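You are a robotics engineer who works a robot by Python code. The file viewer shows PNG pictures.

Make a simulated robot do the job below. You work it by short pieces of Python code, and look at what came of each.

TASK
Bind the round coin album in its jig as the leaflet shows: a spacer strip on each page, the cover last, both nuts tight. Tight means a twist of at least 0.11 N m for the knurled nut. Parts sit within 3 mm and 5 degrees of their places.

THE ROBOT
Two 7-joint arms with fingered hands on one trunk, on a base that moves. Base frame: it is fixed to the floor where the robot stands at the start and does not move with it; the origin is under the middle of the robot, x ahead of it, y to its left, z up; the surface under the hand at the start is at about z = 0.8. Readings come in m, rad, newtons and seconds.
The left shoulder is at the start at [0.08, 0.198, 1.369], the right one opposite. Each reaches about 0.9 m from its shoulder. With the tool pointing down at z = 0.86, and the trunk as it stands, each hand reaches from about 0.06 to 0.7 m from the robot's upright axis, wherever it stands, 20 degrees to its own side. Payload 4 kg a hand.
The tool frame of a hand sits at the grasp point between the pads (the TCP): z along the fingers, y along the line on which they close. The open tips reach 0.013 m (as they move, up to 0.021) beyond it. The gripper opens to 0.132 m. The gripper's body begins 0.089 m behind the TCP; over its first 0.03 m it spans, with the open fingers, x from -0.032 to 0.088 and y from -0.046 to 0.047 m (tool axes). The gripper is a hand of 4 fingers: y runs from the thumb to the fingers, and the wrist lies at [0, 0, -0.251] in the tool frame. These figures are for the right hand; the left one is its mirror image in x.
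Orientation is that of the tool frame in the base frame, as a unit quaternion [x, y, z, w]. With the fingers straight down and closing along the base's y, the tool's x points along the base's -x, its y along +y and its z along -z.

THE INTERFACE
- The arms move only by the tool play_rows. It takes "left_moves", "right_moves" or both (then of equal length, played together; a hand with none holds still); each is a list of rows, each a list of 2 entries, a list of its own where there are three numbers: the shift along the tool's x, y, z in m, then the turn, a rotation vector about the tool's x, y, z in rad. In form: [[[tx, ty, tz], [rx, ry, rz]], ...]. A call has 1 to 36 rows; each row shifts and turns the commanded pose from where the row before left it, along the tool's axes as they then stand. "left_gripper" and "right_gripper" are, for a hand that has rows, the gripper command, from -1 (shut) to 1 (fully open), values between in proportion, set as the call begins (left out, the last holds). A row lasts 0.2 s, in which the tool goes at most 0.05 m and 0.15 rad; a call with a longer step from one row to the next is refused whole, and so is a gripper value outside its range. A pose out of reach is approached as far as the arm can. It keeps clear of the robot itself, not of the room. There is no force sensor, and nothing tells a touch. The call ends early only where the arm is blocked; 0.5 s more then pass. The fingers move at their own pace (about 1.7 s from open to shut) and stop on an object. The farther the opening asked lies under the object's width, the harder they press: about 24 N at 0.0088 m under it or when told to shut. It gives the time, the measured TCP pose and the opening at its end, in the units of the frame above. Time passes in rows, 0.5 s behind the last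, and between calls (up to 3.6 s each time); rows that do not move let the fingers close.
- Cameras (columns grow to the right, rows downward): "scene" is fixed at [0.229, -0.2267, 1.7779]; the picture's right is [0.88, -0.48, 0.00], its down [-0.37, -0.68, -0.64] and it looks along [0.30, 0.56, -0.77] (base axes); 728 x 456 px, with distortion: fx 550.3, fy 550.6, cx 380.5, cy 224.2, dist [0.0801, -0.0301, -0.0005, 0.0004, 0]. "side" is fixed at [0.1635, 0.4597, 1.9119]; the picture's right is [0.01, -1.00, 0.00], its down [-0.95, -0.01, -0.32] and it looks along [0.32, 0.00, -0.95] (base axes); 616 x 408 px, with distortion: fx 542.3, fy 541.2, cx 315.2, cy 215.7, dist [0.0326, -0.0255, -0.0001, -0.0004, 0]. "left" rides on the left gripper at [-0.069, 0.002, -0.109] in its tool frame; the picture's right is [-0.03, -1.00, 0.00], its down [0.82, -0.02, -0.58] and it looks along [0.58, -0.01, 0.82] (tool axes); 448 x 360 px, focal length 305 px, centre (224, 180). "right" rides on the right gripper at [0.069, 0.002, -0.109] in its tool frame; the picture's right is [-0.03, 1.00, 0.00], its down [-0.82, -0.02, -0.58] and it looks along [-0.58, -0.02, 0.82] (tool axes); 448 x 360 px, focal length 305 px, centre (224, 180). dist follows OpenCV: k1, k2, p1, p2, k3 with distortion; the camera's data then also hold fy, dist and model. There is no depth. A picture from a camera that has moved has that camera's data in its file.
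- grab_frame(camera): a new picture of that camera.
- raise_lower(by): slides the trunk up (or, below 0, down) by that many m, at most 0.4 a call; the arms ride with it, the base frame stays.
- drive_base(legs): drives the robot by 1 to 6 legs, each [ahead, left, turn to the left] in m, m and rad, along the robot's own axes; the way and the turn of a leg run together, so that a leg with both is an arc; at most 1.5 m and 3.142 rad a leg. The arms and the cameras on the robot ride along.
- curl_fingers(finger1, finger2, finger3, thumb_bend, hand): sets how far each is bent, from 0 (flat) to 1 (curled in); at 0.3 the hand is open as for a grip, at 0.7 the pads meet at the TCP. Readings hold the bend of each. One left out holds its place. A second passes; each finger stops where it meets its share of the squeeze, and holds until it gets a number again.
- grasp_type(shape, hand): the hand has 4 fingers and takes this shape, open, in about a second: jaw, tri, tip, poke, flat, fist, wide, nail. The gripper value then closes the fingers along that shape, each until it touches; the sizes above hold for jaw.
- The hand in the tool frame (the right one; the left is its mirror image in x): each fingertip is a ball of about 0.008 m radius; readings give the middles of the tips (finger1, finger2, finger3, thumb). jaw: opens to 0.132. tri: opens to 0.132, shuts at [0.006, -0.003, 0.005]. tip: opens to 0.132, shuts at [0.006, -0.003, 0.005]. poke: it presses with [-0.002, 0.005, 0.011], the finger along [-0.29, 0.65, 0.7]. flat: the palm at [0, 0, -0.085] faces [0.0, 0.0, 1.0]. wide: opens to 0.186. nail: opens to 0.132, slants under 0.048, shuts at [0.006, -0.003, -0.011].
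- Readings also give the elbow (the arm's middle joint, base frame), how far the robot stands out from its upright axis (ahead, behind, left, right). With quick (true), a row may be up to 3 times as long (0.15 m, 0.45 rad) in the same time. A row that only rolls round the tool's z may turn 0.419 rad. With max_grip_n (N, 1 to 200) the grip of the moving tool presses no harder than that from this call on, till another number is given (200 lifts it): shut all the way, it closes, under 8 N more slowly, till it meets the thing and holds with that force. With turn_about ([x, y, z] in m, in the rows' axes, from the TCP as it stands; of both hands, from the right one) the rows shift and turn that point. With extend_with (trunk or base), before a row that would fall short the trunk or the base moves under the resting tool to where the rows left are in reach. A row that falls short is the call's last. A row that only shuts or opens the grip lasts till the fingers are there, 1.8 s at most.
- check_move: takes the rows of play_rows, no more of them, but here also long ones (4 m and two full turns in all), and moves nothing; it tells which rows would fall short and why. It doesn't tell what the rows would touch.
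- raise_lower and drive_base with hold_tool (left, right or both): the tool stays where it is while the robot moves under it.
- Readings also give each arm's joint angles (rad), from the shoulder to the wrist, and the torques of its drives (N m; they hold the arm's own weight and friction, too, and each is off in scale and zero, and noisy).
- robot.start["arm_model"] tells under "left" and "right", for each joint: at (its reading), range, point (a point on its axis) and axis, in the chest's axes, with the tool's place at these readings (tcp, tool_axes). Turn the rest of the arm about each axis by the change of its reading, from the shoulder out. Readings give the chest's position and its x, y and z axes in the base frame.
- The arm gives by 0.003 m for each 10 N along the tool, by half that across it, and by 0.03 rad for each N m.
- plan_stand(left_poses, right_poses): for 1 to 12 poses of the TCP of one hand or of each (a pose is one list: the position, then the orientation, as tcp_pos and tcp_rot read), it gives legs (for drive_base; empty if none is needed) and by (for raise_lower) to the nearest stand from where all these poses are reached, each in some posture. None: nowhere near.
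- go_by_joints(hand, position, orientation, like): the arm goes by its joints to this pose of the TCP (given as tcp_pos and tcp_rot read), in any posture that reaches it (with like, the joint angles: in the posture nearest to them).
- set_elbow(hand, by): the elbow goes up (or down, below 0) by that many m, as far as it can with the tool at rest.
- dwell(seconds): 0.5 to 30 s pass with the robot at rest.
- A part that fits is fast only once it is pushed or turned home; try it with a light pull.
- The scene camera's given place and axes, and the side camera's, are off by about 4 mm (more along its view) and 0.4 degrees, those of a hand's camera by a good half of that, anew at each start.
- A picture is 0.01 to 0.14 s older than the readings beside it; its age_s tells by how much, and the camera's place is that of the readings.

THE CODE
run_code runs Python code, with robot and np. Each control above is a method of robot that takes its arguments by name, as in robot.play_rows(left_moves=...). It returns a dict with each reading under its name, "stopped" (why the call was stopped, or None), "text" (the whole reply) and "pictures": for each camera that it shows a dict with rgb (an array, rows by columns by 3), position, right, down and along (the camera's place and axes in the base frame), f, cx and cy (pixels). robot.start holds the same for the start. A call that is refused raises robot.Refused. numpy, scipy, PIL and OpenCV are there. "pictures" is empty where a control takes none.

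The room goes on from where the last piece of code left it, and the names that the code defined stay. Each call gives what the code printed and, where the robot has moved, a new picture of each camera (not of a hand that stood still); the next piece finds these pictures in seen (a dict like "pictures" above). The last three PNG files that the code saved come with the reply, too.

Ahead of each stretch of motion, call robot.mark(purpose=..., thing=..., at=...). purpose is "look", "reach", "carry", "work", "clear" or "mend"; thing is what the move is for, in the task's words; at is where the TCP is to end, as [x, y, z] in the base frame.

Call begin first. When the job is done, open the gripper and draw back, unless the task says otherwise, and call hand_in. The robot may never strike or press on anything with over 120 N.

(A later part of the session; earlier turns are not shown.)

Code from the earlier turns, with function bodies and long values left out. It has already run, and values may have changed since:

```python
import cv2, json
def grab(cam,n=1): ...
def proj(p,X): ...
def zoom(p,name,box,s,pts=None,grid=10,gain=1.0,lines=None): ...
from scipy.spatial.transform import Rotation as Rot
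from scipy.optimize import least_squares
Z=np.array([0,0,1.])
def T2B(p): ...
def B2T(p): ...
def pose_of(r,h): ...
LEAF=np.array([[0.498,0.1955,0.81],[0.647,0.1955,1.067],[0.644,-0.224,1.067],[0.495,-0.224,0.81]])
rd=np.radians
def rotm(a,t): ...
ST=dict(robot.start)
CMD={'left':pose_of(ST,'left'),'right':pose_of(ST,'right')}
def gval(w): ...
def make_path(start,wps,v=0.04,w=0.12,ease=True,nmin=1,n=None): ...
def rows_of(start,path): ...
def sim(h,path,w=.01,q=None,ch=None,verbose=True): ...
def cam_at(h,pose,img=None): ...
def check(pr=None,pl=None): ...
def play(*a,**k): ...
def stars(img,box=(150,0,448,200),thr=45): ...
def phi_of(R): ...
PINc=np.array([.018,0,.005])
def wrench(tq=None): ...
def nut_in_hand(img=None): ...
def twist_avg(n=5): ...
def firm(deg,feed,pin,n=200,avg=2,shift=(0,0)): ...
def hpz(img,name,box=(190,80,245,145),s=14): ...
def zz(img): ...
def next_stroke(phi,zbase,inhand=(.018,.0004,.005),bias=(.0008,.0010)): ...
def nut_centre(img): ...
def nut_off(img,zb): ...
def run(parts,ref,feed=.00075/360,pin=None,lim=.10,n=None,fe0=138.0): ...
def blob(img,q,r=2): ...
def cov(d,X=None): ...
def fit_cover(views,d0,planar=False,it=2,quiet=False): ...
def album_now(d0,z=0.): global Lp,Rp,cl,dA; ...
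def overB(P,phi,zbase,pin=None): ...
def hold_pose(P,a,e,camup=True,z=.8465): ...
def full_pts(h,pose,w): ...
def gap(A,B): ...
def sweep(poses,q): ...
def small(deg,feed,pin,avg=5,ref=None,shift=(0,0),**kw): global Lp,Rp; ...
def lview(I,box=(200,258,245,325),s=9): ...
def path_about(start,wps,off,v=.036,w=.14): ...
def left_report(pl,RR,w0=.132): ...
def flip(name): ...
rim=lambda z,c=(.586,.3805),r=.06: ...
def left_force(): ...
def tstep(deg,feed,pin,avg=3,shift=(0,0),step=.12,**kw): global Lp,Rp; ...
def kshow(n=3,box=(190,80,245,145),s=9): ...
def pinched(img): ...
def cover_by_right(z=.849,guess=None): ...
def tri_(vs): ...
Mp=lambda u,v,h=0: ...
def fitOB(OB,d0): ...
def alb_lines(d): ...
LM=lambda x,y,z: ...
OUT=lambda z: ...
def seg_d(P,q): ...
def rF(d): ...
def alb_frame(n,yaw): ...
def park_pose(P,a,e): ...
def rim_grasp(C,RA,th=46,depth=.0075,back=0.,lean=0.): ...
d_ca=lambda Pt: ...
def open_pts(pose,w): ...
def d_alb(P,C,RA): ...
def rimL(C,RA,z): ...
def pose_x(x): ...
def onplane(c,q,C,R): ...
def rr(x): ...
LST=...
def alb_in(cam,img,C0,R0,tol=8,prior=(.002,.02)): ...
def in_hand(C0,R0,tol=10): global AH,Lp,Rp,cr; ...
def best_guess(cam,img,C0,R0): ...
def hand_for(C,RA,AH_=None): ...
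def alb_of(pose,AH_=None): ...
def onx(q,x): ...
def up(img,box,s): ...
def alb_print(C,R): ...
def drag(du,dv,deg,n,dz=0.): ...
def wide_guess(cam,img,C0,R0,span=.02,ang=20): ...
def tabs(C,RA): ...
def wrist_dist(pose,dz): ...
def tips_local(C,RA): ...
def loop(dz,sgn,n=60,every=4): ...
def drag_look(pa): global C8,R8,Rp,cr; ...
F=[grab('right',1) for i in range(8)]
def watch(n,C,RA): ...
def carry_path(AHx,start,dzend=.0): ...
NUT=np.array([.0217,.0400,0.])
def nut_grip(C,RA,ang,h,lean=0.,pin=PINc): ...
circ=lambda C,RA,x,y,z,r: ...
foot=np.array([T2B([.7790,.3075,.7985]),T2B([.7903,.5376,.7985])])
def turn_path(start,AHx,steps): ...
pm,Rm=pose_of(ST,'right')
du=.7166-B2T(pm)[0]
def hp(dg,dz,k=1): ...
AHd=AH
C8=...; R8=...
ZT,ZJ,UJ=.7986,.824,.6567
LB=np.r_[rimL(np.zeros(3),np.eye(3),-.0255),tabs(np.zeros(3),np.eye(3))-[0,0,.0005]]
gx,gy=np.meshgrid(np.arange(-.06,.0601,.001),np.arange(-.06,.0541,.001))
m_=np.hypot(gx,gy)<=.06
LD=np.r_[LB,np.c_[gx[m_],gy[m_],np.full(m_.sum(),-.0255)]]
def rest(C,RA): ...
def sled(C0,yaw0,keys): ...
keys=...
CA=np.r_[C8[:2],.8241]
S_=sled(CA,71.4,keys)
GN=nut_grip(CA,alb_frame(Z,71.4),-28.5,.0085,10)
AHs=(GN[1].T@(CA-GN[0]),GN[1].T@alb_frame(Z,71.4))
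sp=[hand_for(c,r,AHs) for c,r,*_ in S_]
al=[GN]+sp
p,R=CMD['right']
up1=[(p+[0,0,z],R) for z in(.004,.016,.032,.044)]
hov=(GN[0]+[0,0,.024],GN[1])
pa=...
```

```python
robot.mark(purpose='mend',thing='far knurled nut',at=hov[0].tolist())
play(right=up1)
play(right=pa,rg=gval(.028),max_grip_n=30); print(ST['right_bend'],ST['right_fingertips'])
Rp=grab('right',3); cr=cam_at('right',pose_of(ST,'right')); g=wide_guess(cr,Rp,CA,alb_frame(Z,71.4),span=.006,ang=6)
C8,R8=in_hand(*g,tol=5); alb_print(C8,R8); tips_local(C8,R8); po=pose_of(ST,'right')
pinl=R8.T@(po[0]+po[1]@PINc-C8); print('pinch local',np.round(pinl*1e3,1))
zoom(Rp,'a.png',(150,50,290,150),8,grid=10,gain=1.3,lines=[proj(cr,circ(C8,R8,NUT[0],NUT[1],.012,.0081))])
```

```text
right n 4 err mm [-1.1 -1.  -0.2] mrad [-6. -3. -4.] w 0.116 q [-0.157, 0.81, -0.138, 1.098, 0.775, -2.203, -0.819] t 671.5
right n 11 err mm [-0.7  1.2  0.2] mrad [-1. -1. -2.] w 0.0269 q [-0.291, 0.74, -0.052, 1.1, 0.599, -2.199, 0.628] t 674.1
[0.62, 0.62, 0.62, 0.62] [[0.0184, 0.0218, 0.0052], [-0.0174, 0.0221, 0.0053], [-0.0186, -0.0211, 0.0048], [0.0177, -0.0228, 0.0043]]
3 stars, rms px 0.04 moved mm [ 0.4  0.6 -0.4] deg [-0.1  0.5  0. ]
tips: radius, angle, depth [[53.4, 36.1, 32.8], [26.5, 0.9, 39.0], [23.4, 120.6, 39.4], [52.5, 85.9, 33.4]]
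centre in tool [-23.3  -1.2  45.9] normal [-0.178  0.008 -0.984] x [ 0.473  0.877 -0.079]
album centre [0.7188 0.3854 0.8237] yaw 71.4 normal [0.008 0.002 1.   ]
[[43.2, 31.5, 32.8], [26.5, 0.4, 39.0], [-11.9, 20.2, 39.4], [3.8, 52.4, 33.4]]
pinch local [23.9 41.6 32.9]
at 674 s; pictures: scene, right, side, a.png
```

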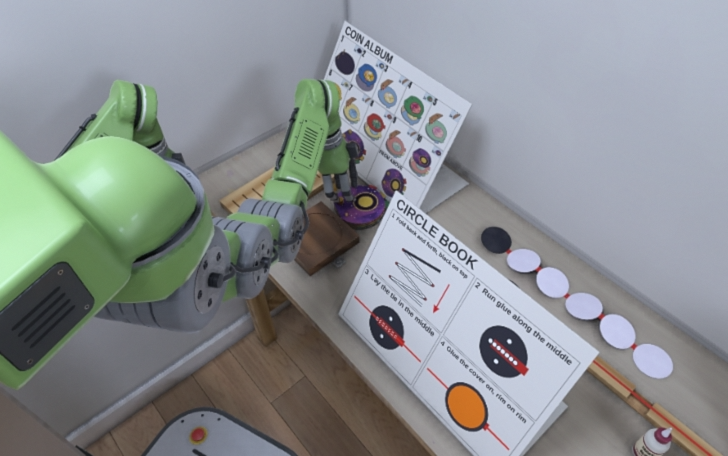

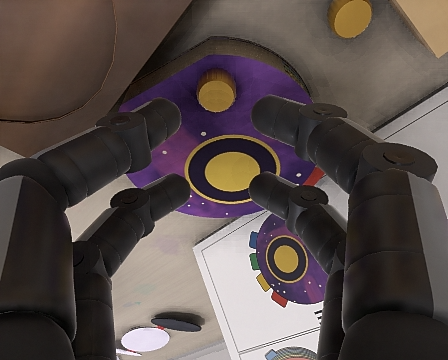

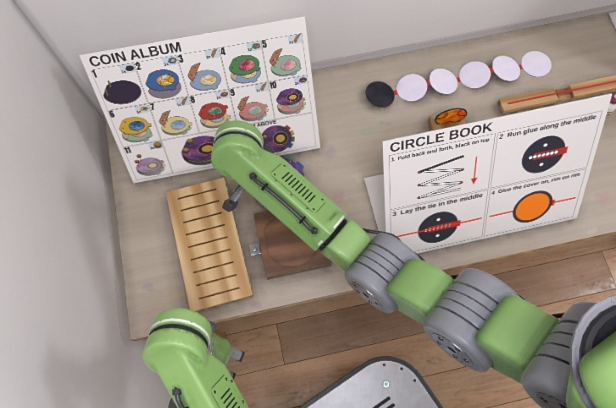

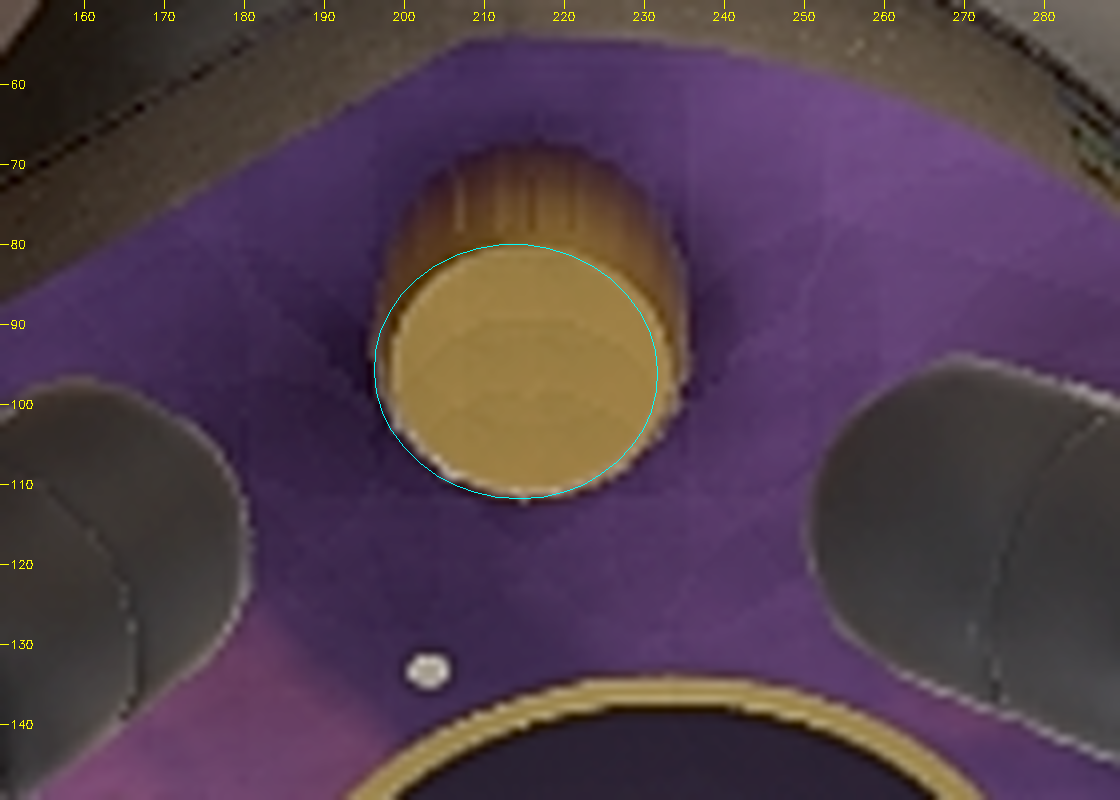

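```python
from scipy.ndimage import map_coordinates, gaussian_filter
def yel(img): A=img['avg']; return gaussian_filter(np.log((A[...,0]+A[...,1])/2+8)-np.log(A[...,2]+8),.7)
def lum(img): A=img['avg']; return gaussian_filter(A[...,1],.7)
def edge_pts(img,cam,C,RA,cx,cy,z,r,sign,rng=4,n=72,thr=12):
    "edge points along the normals of a projected circle; sign +1: bright inside"
    Y=lum(img); Yq=yel(img); a=np.linspace(0,2*np.pi,n,endpoint=False); L=np.c_[cx+r*np.cos(a),cy+r*np.sin(a),z+0*a]; L2=np.c_[cx+1.02*r*np.cos(a),cy+1.02*r*np.sin(a),z+0*a]
    P=proj(cam,C+L@RA.T); T=np.roll(P,-1,0)-np.roll(P,1,0); N=np.c_[T[:,1],-T[:,0]]; N/=np.linalg.norm(N,axis=1)[:,None]; N*=np.sign(((proj(cam,C+L2@RA.T)-P)*N).sum(1))[:,None]
    s=np.arange(-rng,rng+.01,.25); out=[]
    for i in range(n):
        q=P[i]+s[:,None]*N[i]
        if q.min()<1 or q[:,0].max()>446 or q[:,1].max()>358: continue
        v=map_coordinates(Y,(q[:,1],q[:,0]),order=1); g=-sign*np.gradient(v)*4; j=g.argmax()
        if g[j]<thr or j<3 or j>len(s)-4: continue
        qi=P[i]+(s[j]-sign*1.3)*N[i]
        if map_coordinates(Yq,([qi[1]],[qi[0]]),order=1)[0]<.25: continue
        w=np.clip(g[j-3:j+4]-.5*g[j],0,None); out.append((L[i],P[i]+(w@s[j-3:j+4]/w.sum())*N[i],N[i]))
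    return out
im=dict(F[0]); im['avg']=np.mean([f['avg'] for f in F[1:5]],0); cI=cam_at('right',(np.zeros(3),np.eye(3)))
x_=np.array([-.935,.354,.012]); n_=np.array([-.012,.005,-1]); n_/=np.linalg.norm(n_); x_-=n_*(x_@n_); x_/=np.linalg.norm(x_)
Ci,Ri=alb_in(cI,im,np.array([.002,.0015,.0032]),np.array([x_,np.cross(n_,x_),n_]).T,tol=6)
m=(yel(im)>.3).astype(np.uint8); cs,_=cv2.findContours(m,cv2.RETR_LIST,cv2.CHAIN_APPROX_NONE); RING=[]
for c in cs:
    if len(c)>150:
        L=np.array([onplane(cI,q.astype(float),Ci,Ri)[:2] for q in c[:,0]]); s=least_squares(lambda x:np.hypot(*(L-x[:2]).T)-x[2],[*L.mean(0),.02]); print(len(c),np.round(s.x*1e3,1),np.round(s.fun.std()*1e3,2))
        if s.fun.std()<.0004: RING.append(s.x)
RING=sorted(RING,key=lambda x:x[2]); CIR=[]
for x,sg in zip(RING,(1,-1,1)):
    for it in range(2):
        e=edge_pts(im,cI,Ci,Ri,x[0],x[1],0,x[2],sg,rng=2.5); L=np.array([onplane(cI,q,Ci,Ri)[:2] for _,q,_ in e]); s=least_squares(lambda y:np.hypot(*(L-y[:2]).T)-y[2],x); x=s.x
    print(len(e),np.round(x*1e3,2),np.round(s.fun.std()*1e3,2)); CIR.append((x[0],x[1],0.,x[2],sg))
```

```text
18 stars, rms px 0.12 moved mm [ 0. -0. -0.] deg [-0.  -0.   0.8]
173 [101.6 -79.5  29.3] 6.93
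189 [102.3 -79.9  31.8] 7.46
207 [  0.2 -16.8  17.4] 0.14
323 [ -0.  -16.7  27.1] 0.16
354 [ -0.  -16.8  29.5] 0.14
72 [  0.15 -16.77  17.21] 0.07
72 [  0.06 -16.77  27.38] 0.07
72 [  0.07 -16.77  29.76] 0.06
at 674 s; pictures: none, as the robot has not moved
```

```python
def alb_fit(cam,img,C0,R0,rng=(5,2.5),nut=True,quiet=False,prior=(.01,.15)):
    S=stars(img); C,RA=C0,R0
    for rg_ in rng:
        E=[]
        for c in CIR: E+=edge_pts(img,cam,C,RA,*c,rng=rg_ if c[3]<.02 else min(rg_,2.5))
        En=edge_pts(img,cam,C,RA,NUT[0],NUT[1],.012,.0079,1,rng=rg_,n=24,thr=8) if nut else []
        En=[e for e in En if e[2][1]>.35]; E+=En
        L=np.array([e[0] for e in E]); Q=np.array([e[1] for e in E]); N=np.array([e[2] for e in E]); i=j=[]
        if len(S):
            P=proj(cam,C+LST@RA.T); D=np.linalg.norm(P[:,None]-S[None],axis=2); i=np.nonzero(D.min(1)<rg_+1)[0]; j=D.argmin(1)[i]
        g=lambda x:(C0+x[:3],Rot.from_rotvec(x[3:]).as_matrix()@R0)
        def f(x):
            c,r=g(x); o=[((proj(cam,c+L@r.T)-Q)*N).sum(1)/.5,x[:3]/prior[0],x[3:]/prior[1]]
            if len(i): o.append(((proj(cam,c+LST[i]@r.T)-S[j])/.25).ravel())
            return np.concatenate(o)
        s=least_squares(f,np.r_[C-C0,Rot.from_matrix(RA@R0.T).as_rotvec()],x_scale=[.001]*3+[.02]*3,loss='soft_l1'); C,RA=g(s.x)
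    if not quiet: print(len(E),'edges',len(En),'on nut',len(i),'stars, rms px %.2f'%(.5*np.sqrt((s.fun[:len(E)]**2).mean())))
    return C,RA
import time; t0=time.time(); C9,R9=alb_fit(cr,Rp,C8,R8,nut=False); print(time.time()-t0); alb_print(C9,R9)
pinl=R9.T@(po[0]+po[1]@PINc-C9); print('pinch local',np.round(pinl*1e3,1))
zoom(Rp,'a.png',(150,50,310,230),6,grid=10,gain=1.3,lines=[proj(cr,circ(C9,R9,NUT[0],NUT[1],.012,.0081))]+[proj(cr,circ(C9,R9,*c[:4])) for c in CIR]+[proj(cr,rimL(C9,R9,0))])
```

```text
185 edges 0 on nut 3 stars, rms px 0.15
0.16730880737304688
album centre [0.7187 0.3855 0.8238] yaw 71.3 normal [0.011 0.003 1.   ]
pinch local [23.7 41.6 32.7]
at 674 s; pictures: a.png
```

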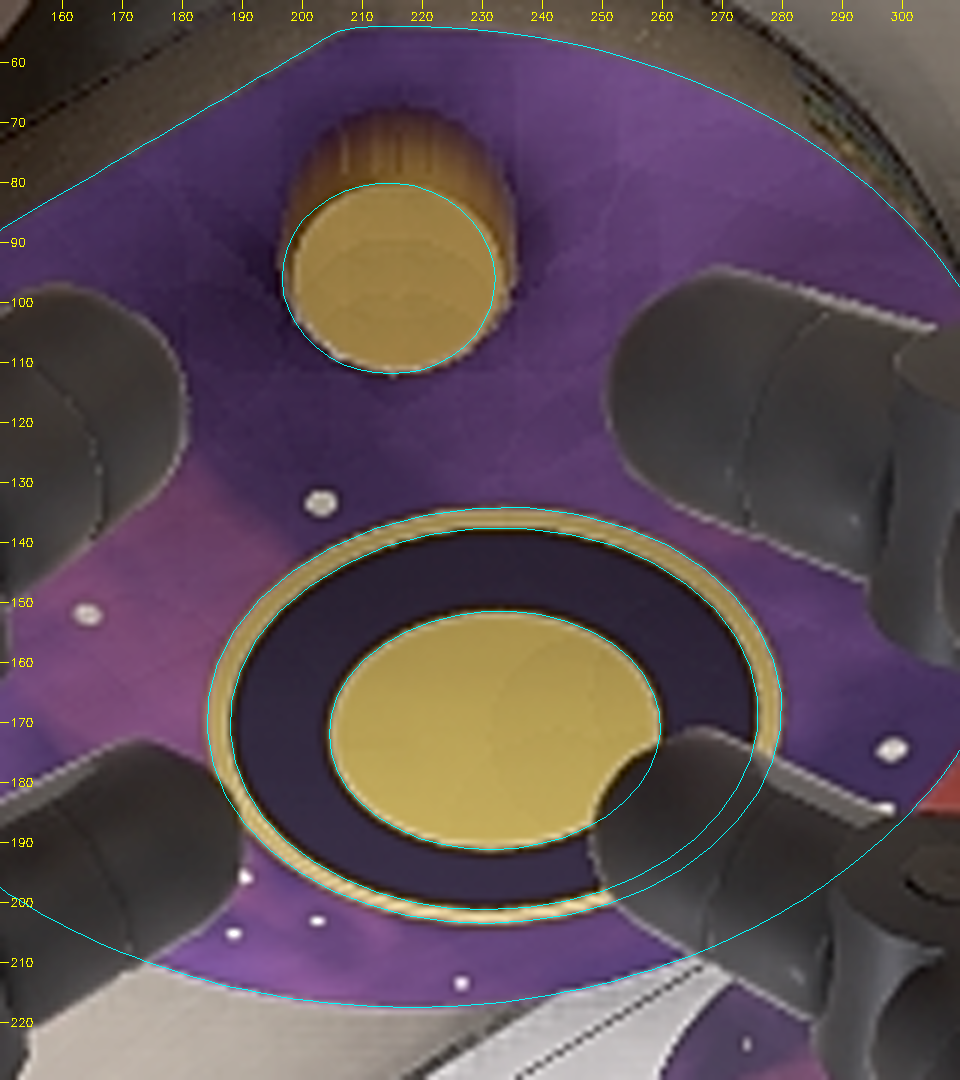

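```python
NUT=np.array([.0222,.0396,0.]); C8,R8=C9,R9
p,R=CMD['right']; d=R8@(NUT+[0,0,.0088]-pinl); print(np.round(B2T(d)*1e3,1))
pa=[(p+d*[k,k,kz],R) for k,kz in((.6,.1),(1,.35),(1,.65),(1,.88),(1,1))]
robot.mark(purpose='mend',thing='far knurled nut',at=pa[-1][0].tolist())
play(right=pa); print(ST['right_bend'],ST['right_fingertips'],ST['right_joint torques'])
def nut_look(n=4,box=(160,70,275,160),name='a.png',C=None,RA=None):
    global Rp,cr,C8,R8,pinl
    Rp=grab('right',n); po=pose_of(ST,'right'); cr=cam_at('right',po); C8,R8=alb_fit(cr,Rp,C8 if C is None else C,R8 if RA is None else RA,rng=(6,4,2.5),nut=False)
    pinl=R8.T@(po[0]+po[1]@PINc-C8); alb_print(C8,R8); print('pinch local',np.round(pinl*1e3,1),'nut from pinch, tool axes',np.round(po[1].T@R8@(NUT+[0,0,pinl[2]]-pinl)*1e3,1)); tips_local(C8,R8)
    zoom(Rp,name,box,8,grid=10,gain=1.3,lines=[proj(cr,circ(C8,R8,NUT[0],NUT[1],.012,.0081))])
nut_look()
```

```text
[  1.2  -2.1 -23.9]
right n 5 err mm [-0.4  1.3  0.5] mrad [ 0.  1. -0.] w 0.0274 q [-0.288, 0.747, -0.082, 1.054, 0.538, -2.093, 0.571] t 675.4
[0.62, 0.62, 0.62, 0.62] [[0.0184, 0.0218, 0.0052], [-0.0174, 0.0221, 0.0053], [-0.0178, -0.0223, 0.0053], [0.0177, -0.0228, 0.0043]] [0.39, 22.14, 12.57, 9.86, -0.15, -0.19, 0.02]
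158 edges 0 on nut 6 stars, rms px 0.21
album centre [0.7191 0.3855 0.8238] yaw 71.2 normal [ 0.01 -0.    1.  ]
pinch local [22.2 39.8  9.1] nut from pinch, tool axes [-0.2  0.1  0. ]
[[41.5, 29.8, 9.0], [25.0, -1.4, 15.3], [-14.2, 19.4, 15.1], [2.0, 50.5, 9.7]]
at 676 s; pictures: scene, right, side, a.png
```

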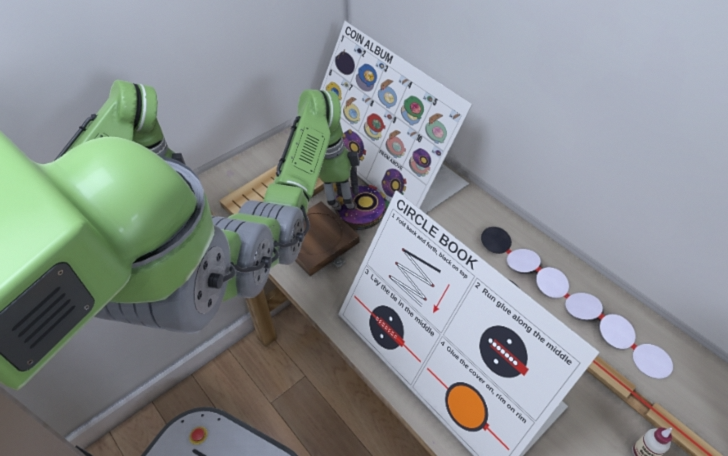

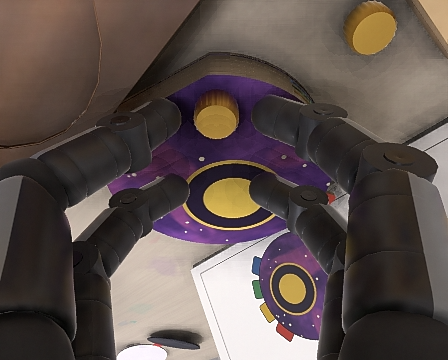

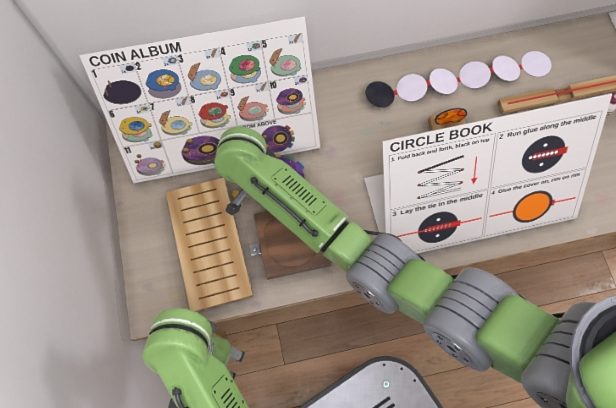

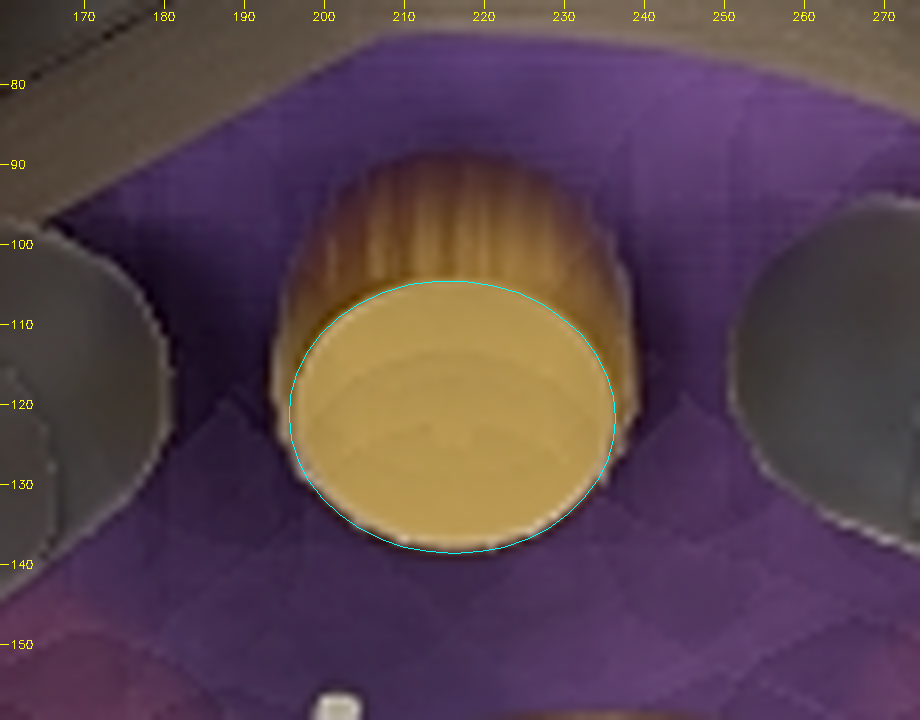

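```python
keys=[(4,0,0),(9,0,.001),(15,0,.003),(20,0,.006),(23,2,.010),(24.5,8,.014),(24.5,15,.018),(24.5,23,.022),(24.5,31,.027),(24.5,38,.033),(24.5,44,.040),(24,47,.048),(22.5,47,.056),(18,47,.063),(12,47,.070),(6,47,.078),(1.5,47,.086),(0,47,.092)]
def nutwatch(n,AHx):
    F_=[grab('right',1) for i in range(n)]; cI=cam_at('right',(np.zeros(3),np.eye(3))); C,RA=AHx; out=[]
    for f in (F_[0],F_[-1]):
        C,RA=alb_fit(cI,f,C,RA,rng=(7,3),nut=False,quiet=True); out.append(np.r_[(C+RA@(NUT+[0,0,.0085])-PINc)*1e3,np.degrees(Rot.from_matrix(RA@AHx[1].T).as_rotvec())])
    print('nut from pinch xyz | turn in hand'); print(np.round(out,1)); return (C,RA),np.array(out),F_[-1]
p,R=CMD['right']; G=(p-[0,0,.0007],R); po=pose_of(ST,'right'); AH0=(po[1].T@(C8-po[0]+[0,0,.0007]),po[1].T@R8)
CA=np.r_[C8[:2],.8241]; S_=sled(CA,71.2,keys); RAl=alb_frame(Z,71.2)
AHs=(G[1].T@(CA-G[0]),G[1].T@RAl); sp=[hand_for(c,r,AHs) for c,r,*_ in S_]
print([(round((max(a,b)-a)*1e3),round((max(a,b)-b)*1e3) if b>-1 else 99) for c,r,a,b,lf in S_])
assert check([G]+sp)
robot.mark(purpose='mend',thing='coin album',at=sp[-1][0].tolist())
play(right=[G,G,G],rg=-1,max_grip_n=9); print(ST['right_bend'],ST['right_fingertips'])
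A1,o0,Rp0=nutwatch(2,AH0); zoom(Rp0,'a.png',(160,70,275,160),8,grid=10,gain=1.3)
ok=abs(o0[-1,0])<2 and o0[-1,2]<1.5 and ST['right_fingertips'][0][1]-ST['right_fingertips'][3][1]>.029
if ok:
    play(right=[sp[0]]); print(ST['right_bend'],ST['right_fingertips'])
    A2,o1,Rp=nutwatch(5,A1); zoom(Rp,'b.png',(160,70,275,160),8,grid=10,gain=1.3)
    ok=abs(o1[-1,0])<2 and o1[-1,2]-o0[-1,2]<1. and o1[-1,2]-o1[0,2]<.3
    if ok:
        play(right=sp[1:]); print(ST['right_bend'],ST['right_fingertips'],ST['right_joint torques'])
        Rp=grab('right',1); zoom(Rp,'c.png',(0,0,448,360),2,grid=0,gain=1.3)
        play(right=[sp[-1],(sp[-1][0]+[0,0,.002],sp[-1][1])],rg=gval(.028))
if not ok: play(right=[(G[0]+[0,0,.002],G[1])]*2,rg=gval(.028))
```

```text
[(0, 99), (0, 99), (0, 99), (0, 99), (0, 99), (0, 12), (0, 9), (0, 9), (0, 8), (0, 8), (0, 7), (0, 4), (1, 0), (9, 0), (17, 0), (22, 0), (25, 0), (25, 0)]
every row is in reach
right n 3 err mm [-0.7 -0.3 -0.1] mrad [ 1. -2.  2.] w 0.0001 q [-0.288, 0.747, -0.084, 1.051, 0.536, -2.087, 0.567] t 681.2
[0.71, 0.71, 0.72, 0.7] [[0.0175, 0.0055, 0.0043], [-0.0174, 0.0043, 0.0042], [-0.0176, -0.0041, 0.004], [0.0194, -0.0053, 0.0048]]
nut from pinch xyz | turn in hand
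[[ -0.7  33.6  19.9  26.  -10.8  19.9]
 [  0.   31.9  22.8  25.8 -13.   19.2]]
right n 2 err mm [-1.5  1.9  0.1] mrad [2. 0. 2.] w 0.028 q [-0.288, 0.745, -0.079, 1.056, 0.541, -2.098, 0.572] t 682.1
at 682 s; pictures: scene, side, a.png
```

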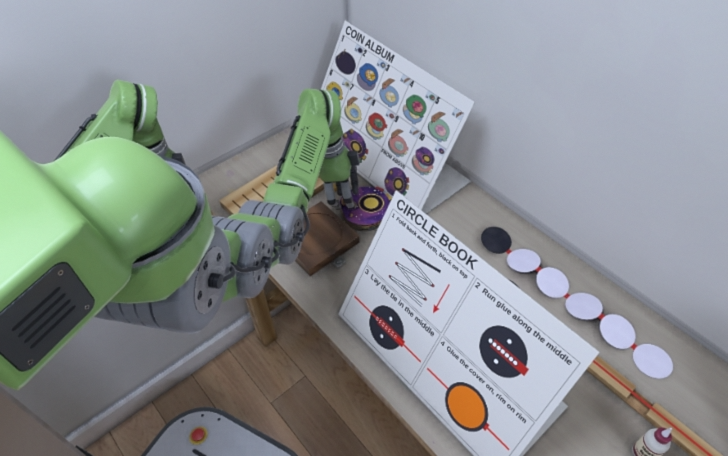

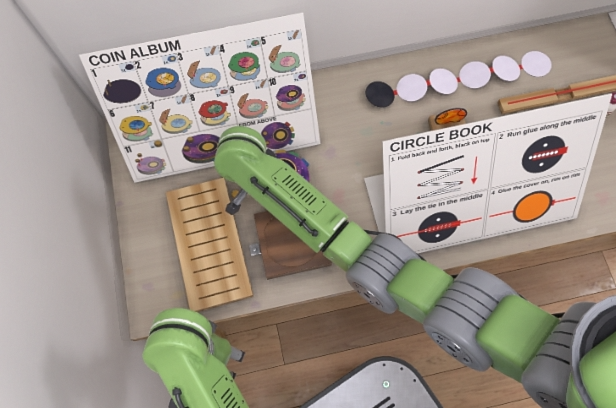

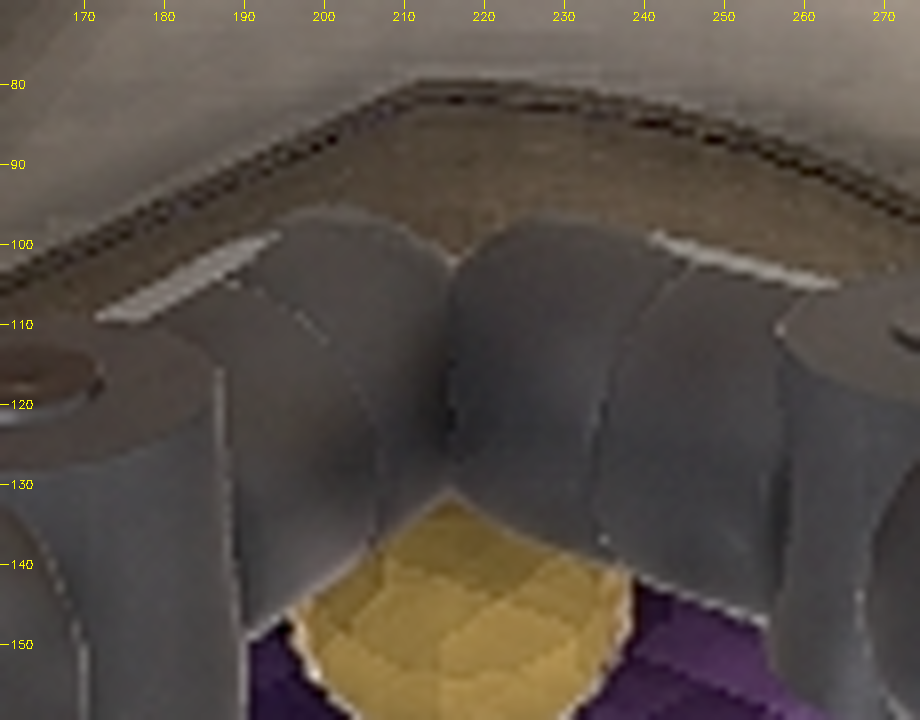

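```python
import linecache,re
ks=sorted([k for k in linecache.cache if re.match(r'code\d+$',k)],key=lambda k:int(k[4:])); print(len(ks))
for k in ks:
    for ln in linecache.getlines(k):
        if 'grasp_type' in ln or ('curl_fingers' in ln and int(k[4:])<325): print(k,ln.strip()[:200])
Rp=grab('right',6); cr=cam_at('right',pose_of(ST,'right'))
g=wide_guess(cr,Rp,T2B([.729,.375,.8241]),alb_frame(Z,71),span=.01,ang=12)
C8,R8=alb_fit(cr,Rp,*g,rng=(6,4,2.5),nut=False); alb_print(C8,R8); tips_local(C8,R8)
zoom(Rp,'a.png',(0,0,448,360),3,grid=20,gain=1.5,lines=[proj(cr,rimL(C8,R8,0)),proj(cr,np.linspace(*foot,20))])
```

```text
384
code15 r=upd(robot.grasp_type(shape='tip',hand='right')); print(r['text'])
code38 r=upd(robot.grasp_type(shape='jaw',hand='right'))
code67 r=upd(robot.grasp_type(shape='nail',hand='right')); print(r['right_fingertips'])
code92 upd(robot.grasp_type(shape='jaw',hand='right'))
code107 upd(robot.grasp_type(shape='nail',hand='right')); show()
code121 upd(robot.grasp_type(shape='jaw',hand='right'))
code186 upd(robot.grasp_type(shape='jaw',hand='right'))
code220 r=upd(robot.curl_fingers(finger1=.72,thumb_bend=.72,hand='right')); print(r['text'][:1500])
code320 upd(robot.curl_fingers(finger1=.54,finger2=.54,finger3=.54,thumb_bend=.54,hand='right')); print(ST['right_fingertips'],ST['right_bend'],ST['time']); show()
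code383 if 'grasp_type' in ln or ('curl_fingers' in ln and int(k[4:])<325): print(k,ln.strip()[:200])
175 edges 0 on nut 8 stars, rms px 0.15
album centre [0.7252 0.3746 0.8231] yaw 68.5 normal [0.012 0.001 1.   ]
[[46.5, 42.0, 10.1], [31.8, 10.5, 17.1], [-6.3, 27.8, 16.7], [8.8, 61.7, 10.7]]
at 682 s; pictures: a.png
```

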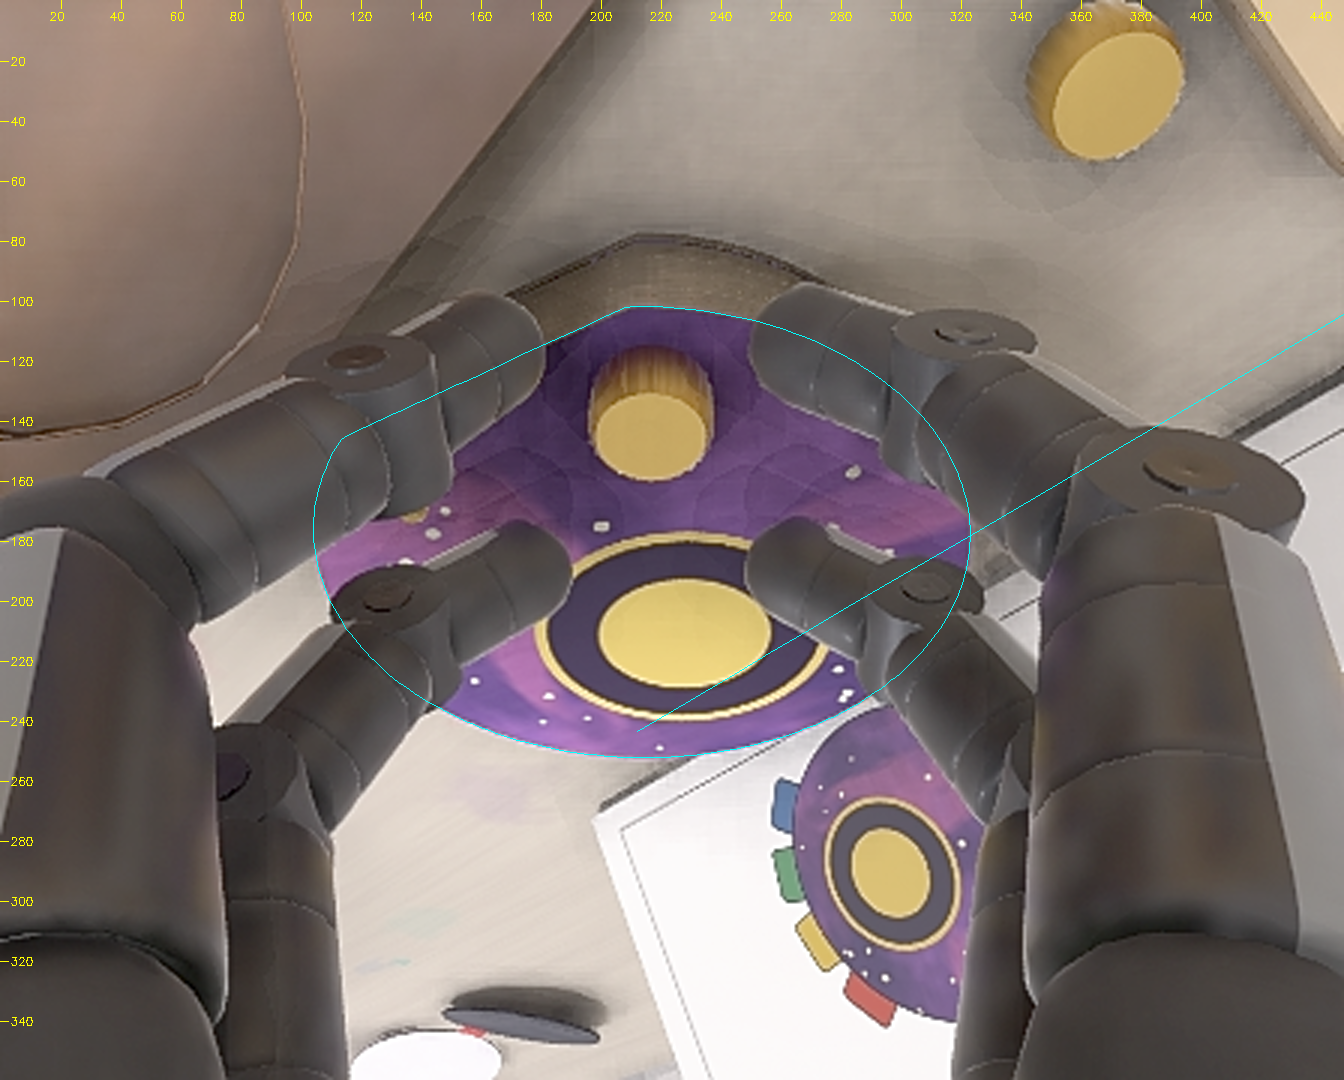

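```python
pm,Rm=pose_of(ST,'right'); p,R=CMD['right']; off=p-pm
RAl=alb_frame(Z,68.5)
GN=nut_grip(C8,RAl,-28.5,.0088,3); xh=GN[1][:,0]*[1,1,0]; G=(GN[0]+off-.0004*xh,GN[1])
pa=path_about((p,R),[(G[0]+[0,0,.0015],G[1])],PINc,v=.005,w=.04)+[G]; print(len(pa))
robot.mark(purpose='mend',thing='far knurled nut',at=G[0].tolist())
play(right=pa); print(ST['right_bend'],ST['right_fingertips'],ST['right_joint torques'])
nut_look()
```

```text
5
right n 5 err mm [-0.1  1.4  0.9] mrad [ 1. -3. -2.] w 0.0285 q [-0.208, 0.777, -0.084, 1.005, 0.651, -2.079, 0.552] t 683.5
[0.62, 0.62, 0.62, 0.61] [[0.0182, 0.0208, 0.0056], [-0.0176, 0.0222, 0.0051], [-0.0184, -0.0221, 0.0054], [0.0185, -0.0219, 0.0046]] [0.28, 21.97, 11.82, 9.04, -0.14, -0.15, 0.08]
169 edges 0 on nut 8 stars, rms px 0.23
album centre [0.7263 0.3715 0.8242] yaw 68.7 normal [0.008 0.002 1.   ]
pinch local [24.7 39.9  8.3] nut from pinch, tool axes [-1.5 -2.   0.1]
[[43.0, 30.0, 7.9], [27.0, -1.9, 10.5], [-12.2, 18.7, 9.8], [5.7, 50.9, 8.5]]
at 684 s; pictures: scene, right, side, a.png
```

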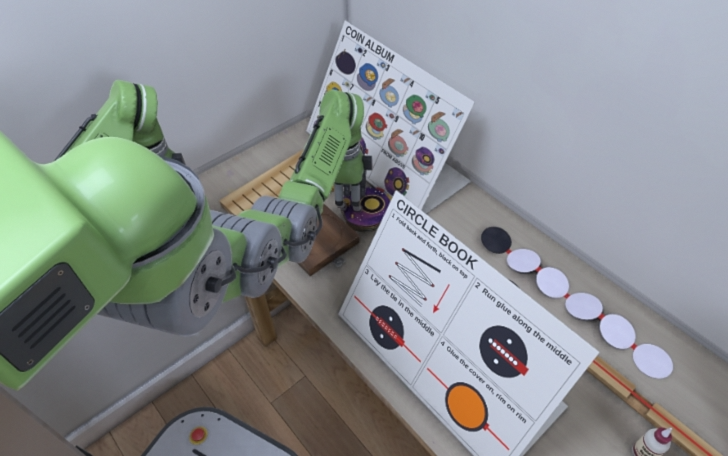

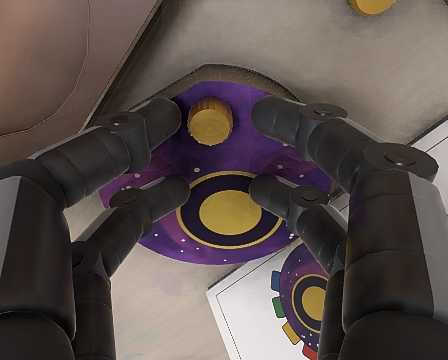

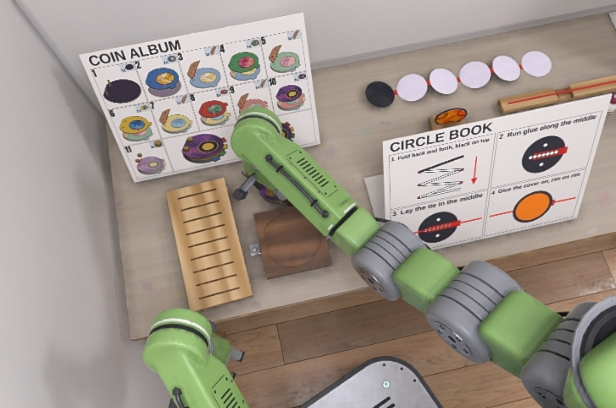

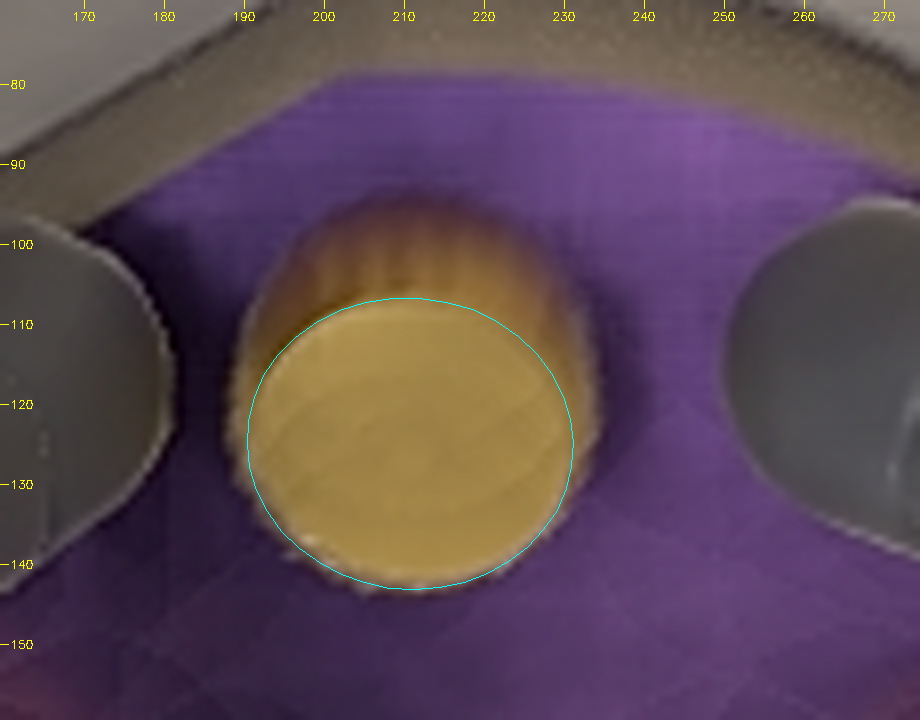

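```python
Rq=grab('right',1)
p,R=CMD['right']; robot.mark(purpose='mend',thing='far knurled nut',at=(p+[0,0,.003]).tolist())
play(right=[(p+[0,0,.003],R)]); print(ST['right_bend'],ST['right_fingertips'],ST['right_joint torques'])
Rp=grab('right',3); cr=cam_at('right',pose_of(ST,'right')); g=wide_guess(cr,Rp,C8,R8,span=.012,ang=12)
nut_look(C=g[0],RA=g[1]); zoom(Rq,'b.png',(0,0,448,360),2,grid=20,gain=1.3)
```

```text
right n 1 err mm [ 0.3  0.2 -0. ] mrad [-2. -4.  0.] w 0.0292 q [-0.208, 0.773, -0.079, 1.012, 0.656, -2.093, 0.559] t 688.2
[0.62, 0.62, 0.62, 0.61] [[0.019, 0.0217, 0.0055], [-0.0176, 0.0222, 0.0051], [-0.0184, -0.0221, 0.0054], [0.0185, -0.0219, 0.0046]] [0.06, 22.74, 12.66, 10.21, -0.05, -0.15, 0.17]
186 edges 0 on nut 6 stars, rms px 0.16
album centre [0.7262 0.357  0.8239] yaw 70.3 normal [0.01  0.001 1.   ]
pinch local [38.3 43.3 10.6] nut from pinch, tool axes [-11.3 -12.1   0.6]
[[57.6, 33.2, 10.3], [39.6, 1.4, 12.9], [0.9, 23.1, 12.3], [19.7, 54.8, 10.8]]
at 688 s; pictures: scene, side, a.png, b.png
```

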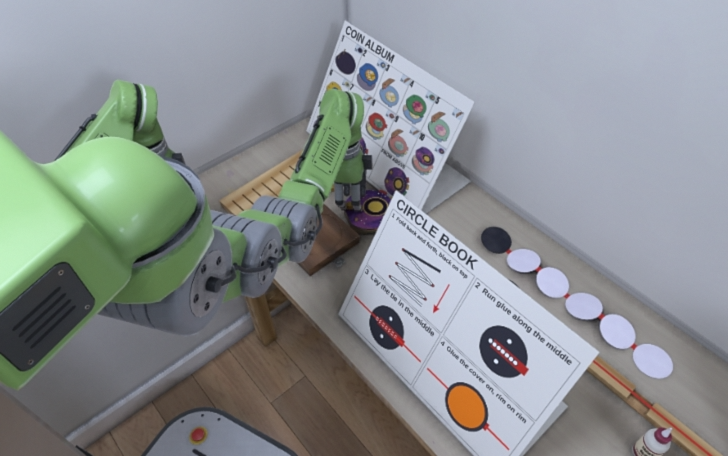

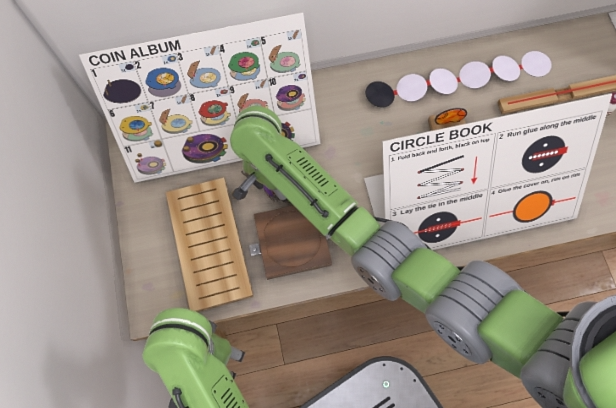

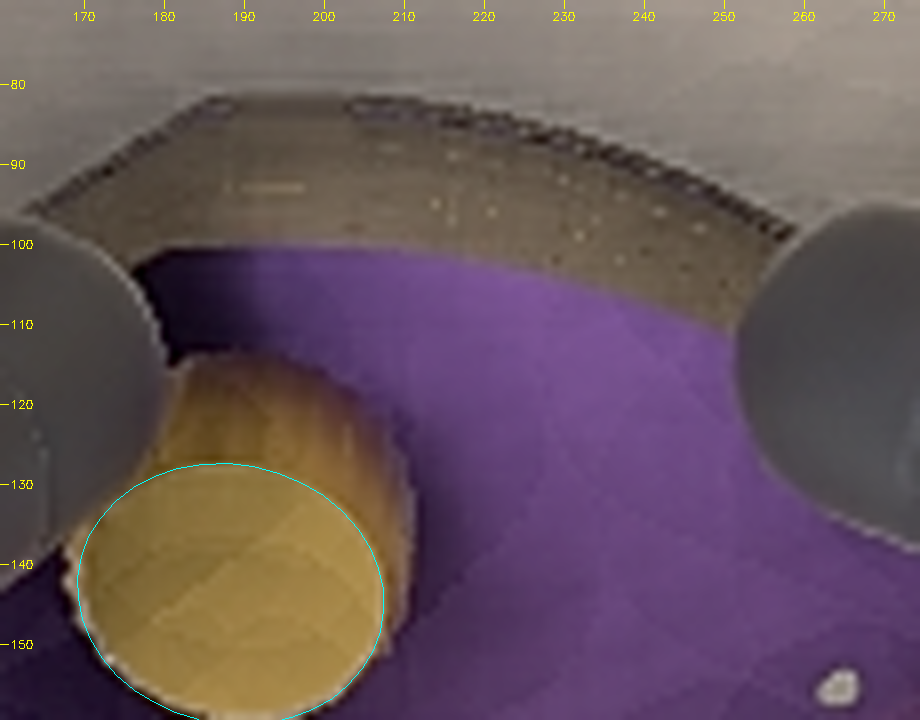

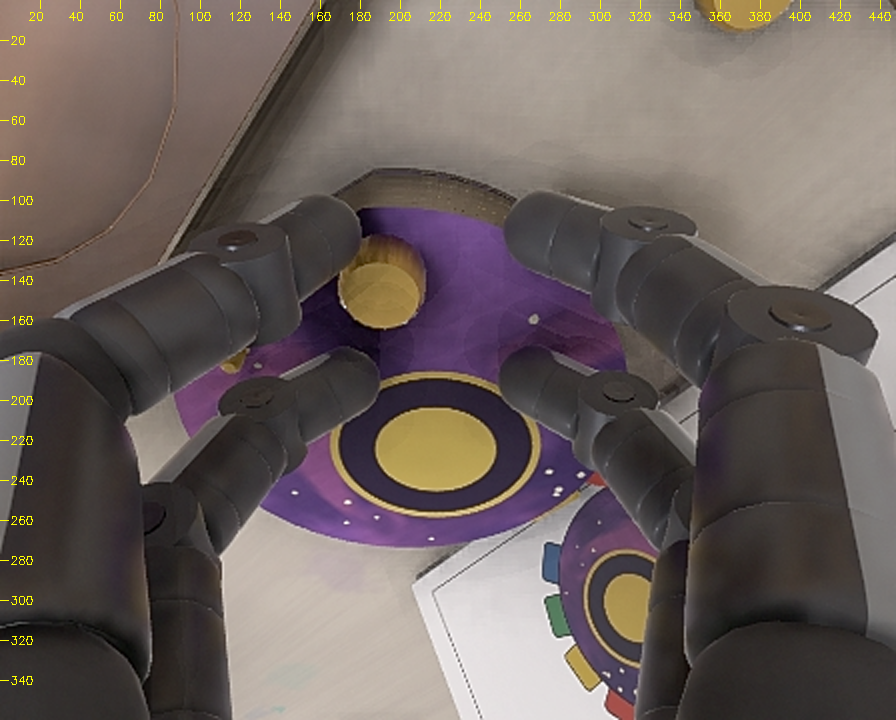

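```python
Rp=grab('right',6); cr=cam_at('right',pose_of(ST,'right')); C8,R8=alb_fit(cr,Rp,C8,R8,nut=False); alb_print(C8,R8)
zoom(Rp,'a.png',(180,100,448,330),5,grid=20,gain=1.2)
Dp2=grab('side',6); zoom(Dp2,'b.png',(280,120,420,260),7,grid=10)
print(np.round(LEAF,3))
```

```text
186 edges 0 on nut 6 stars, rms px 0.16
album centre [0.7262 0.357  0.8239] yaw 70.3 normal [0.01  0.001 1.   ]
[[ 0.498  0.197  0.81 ]
 [ 0.647  0.197  1.067]
 [ 0.644 -0.224  1.067]
 [ 0.495 -0.224  0.81 ]]
at 688 s; pictures: a.png, b.png
```

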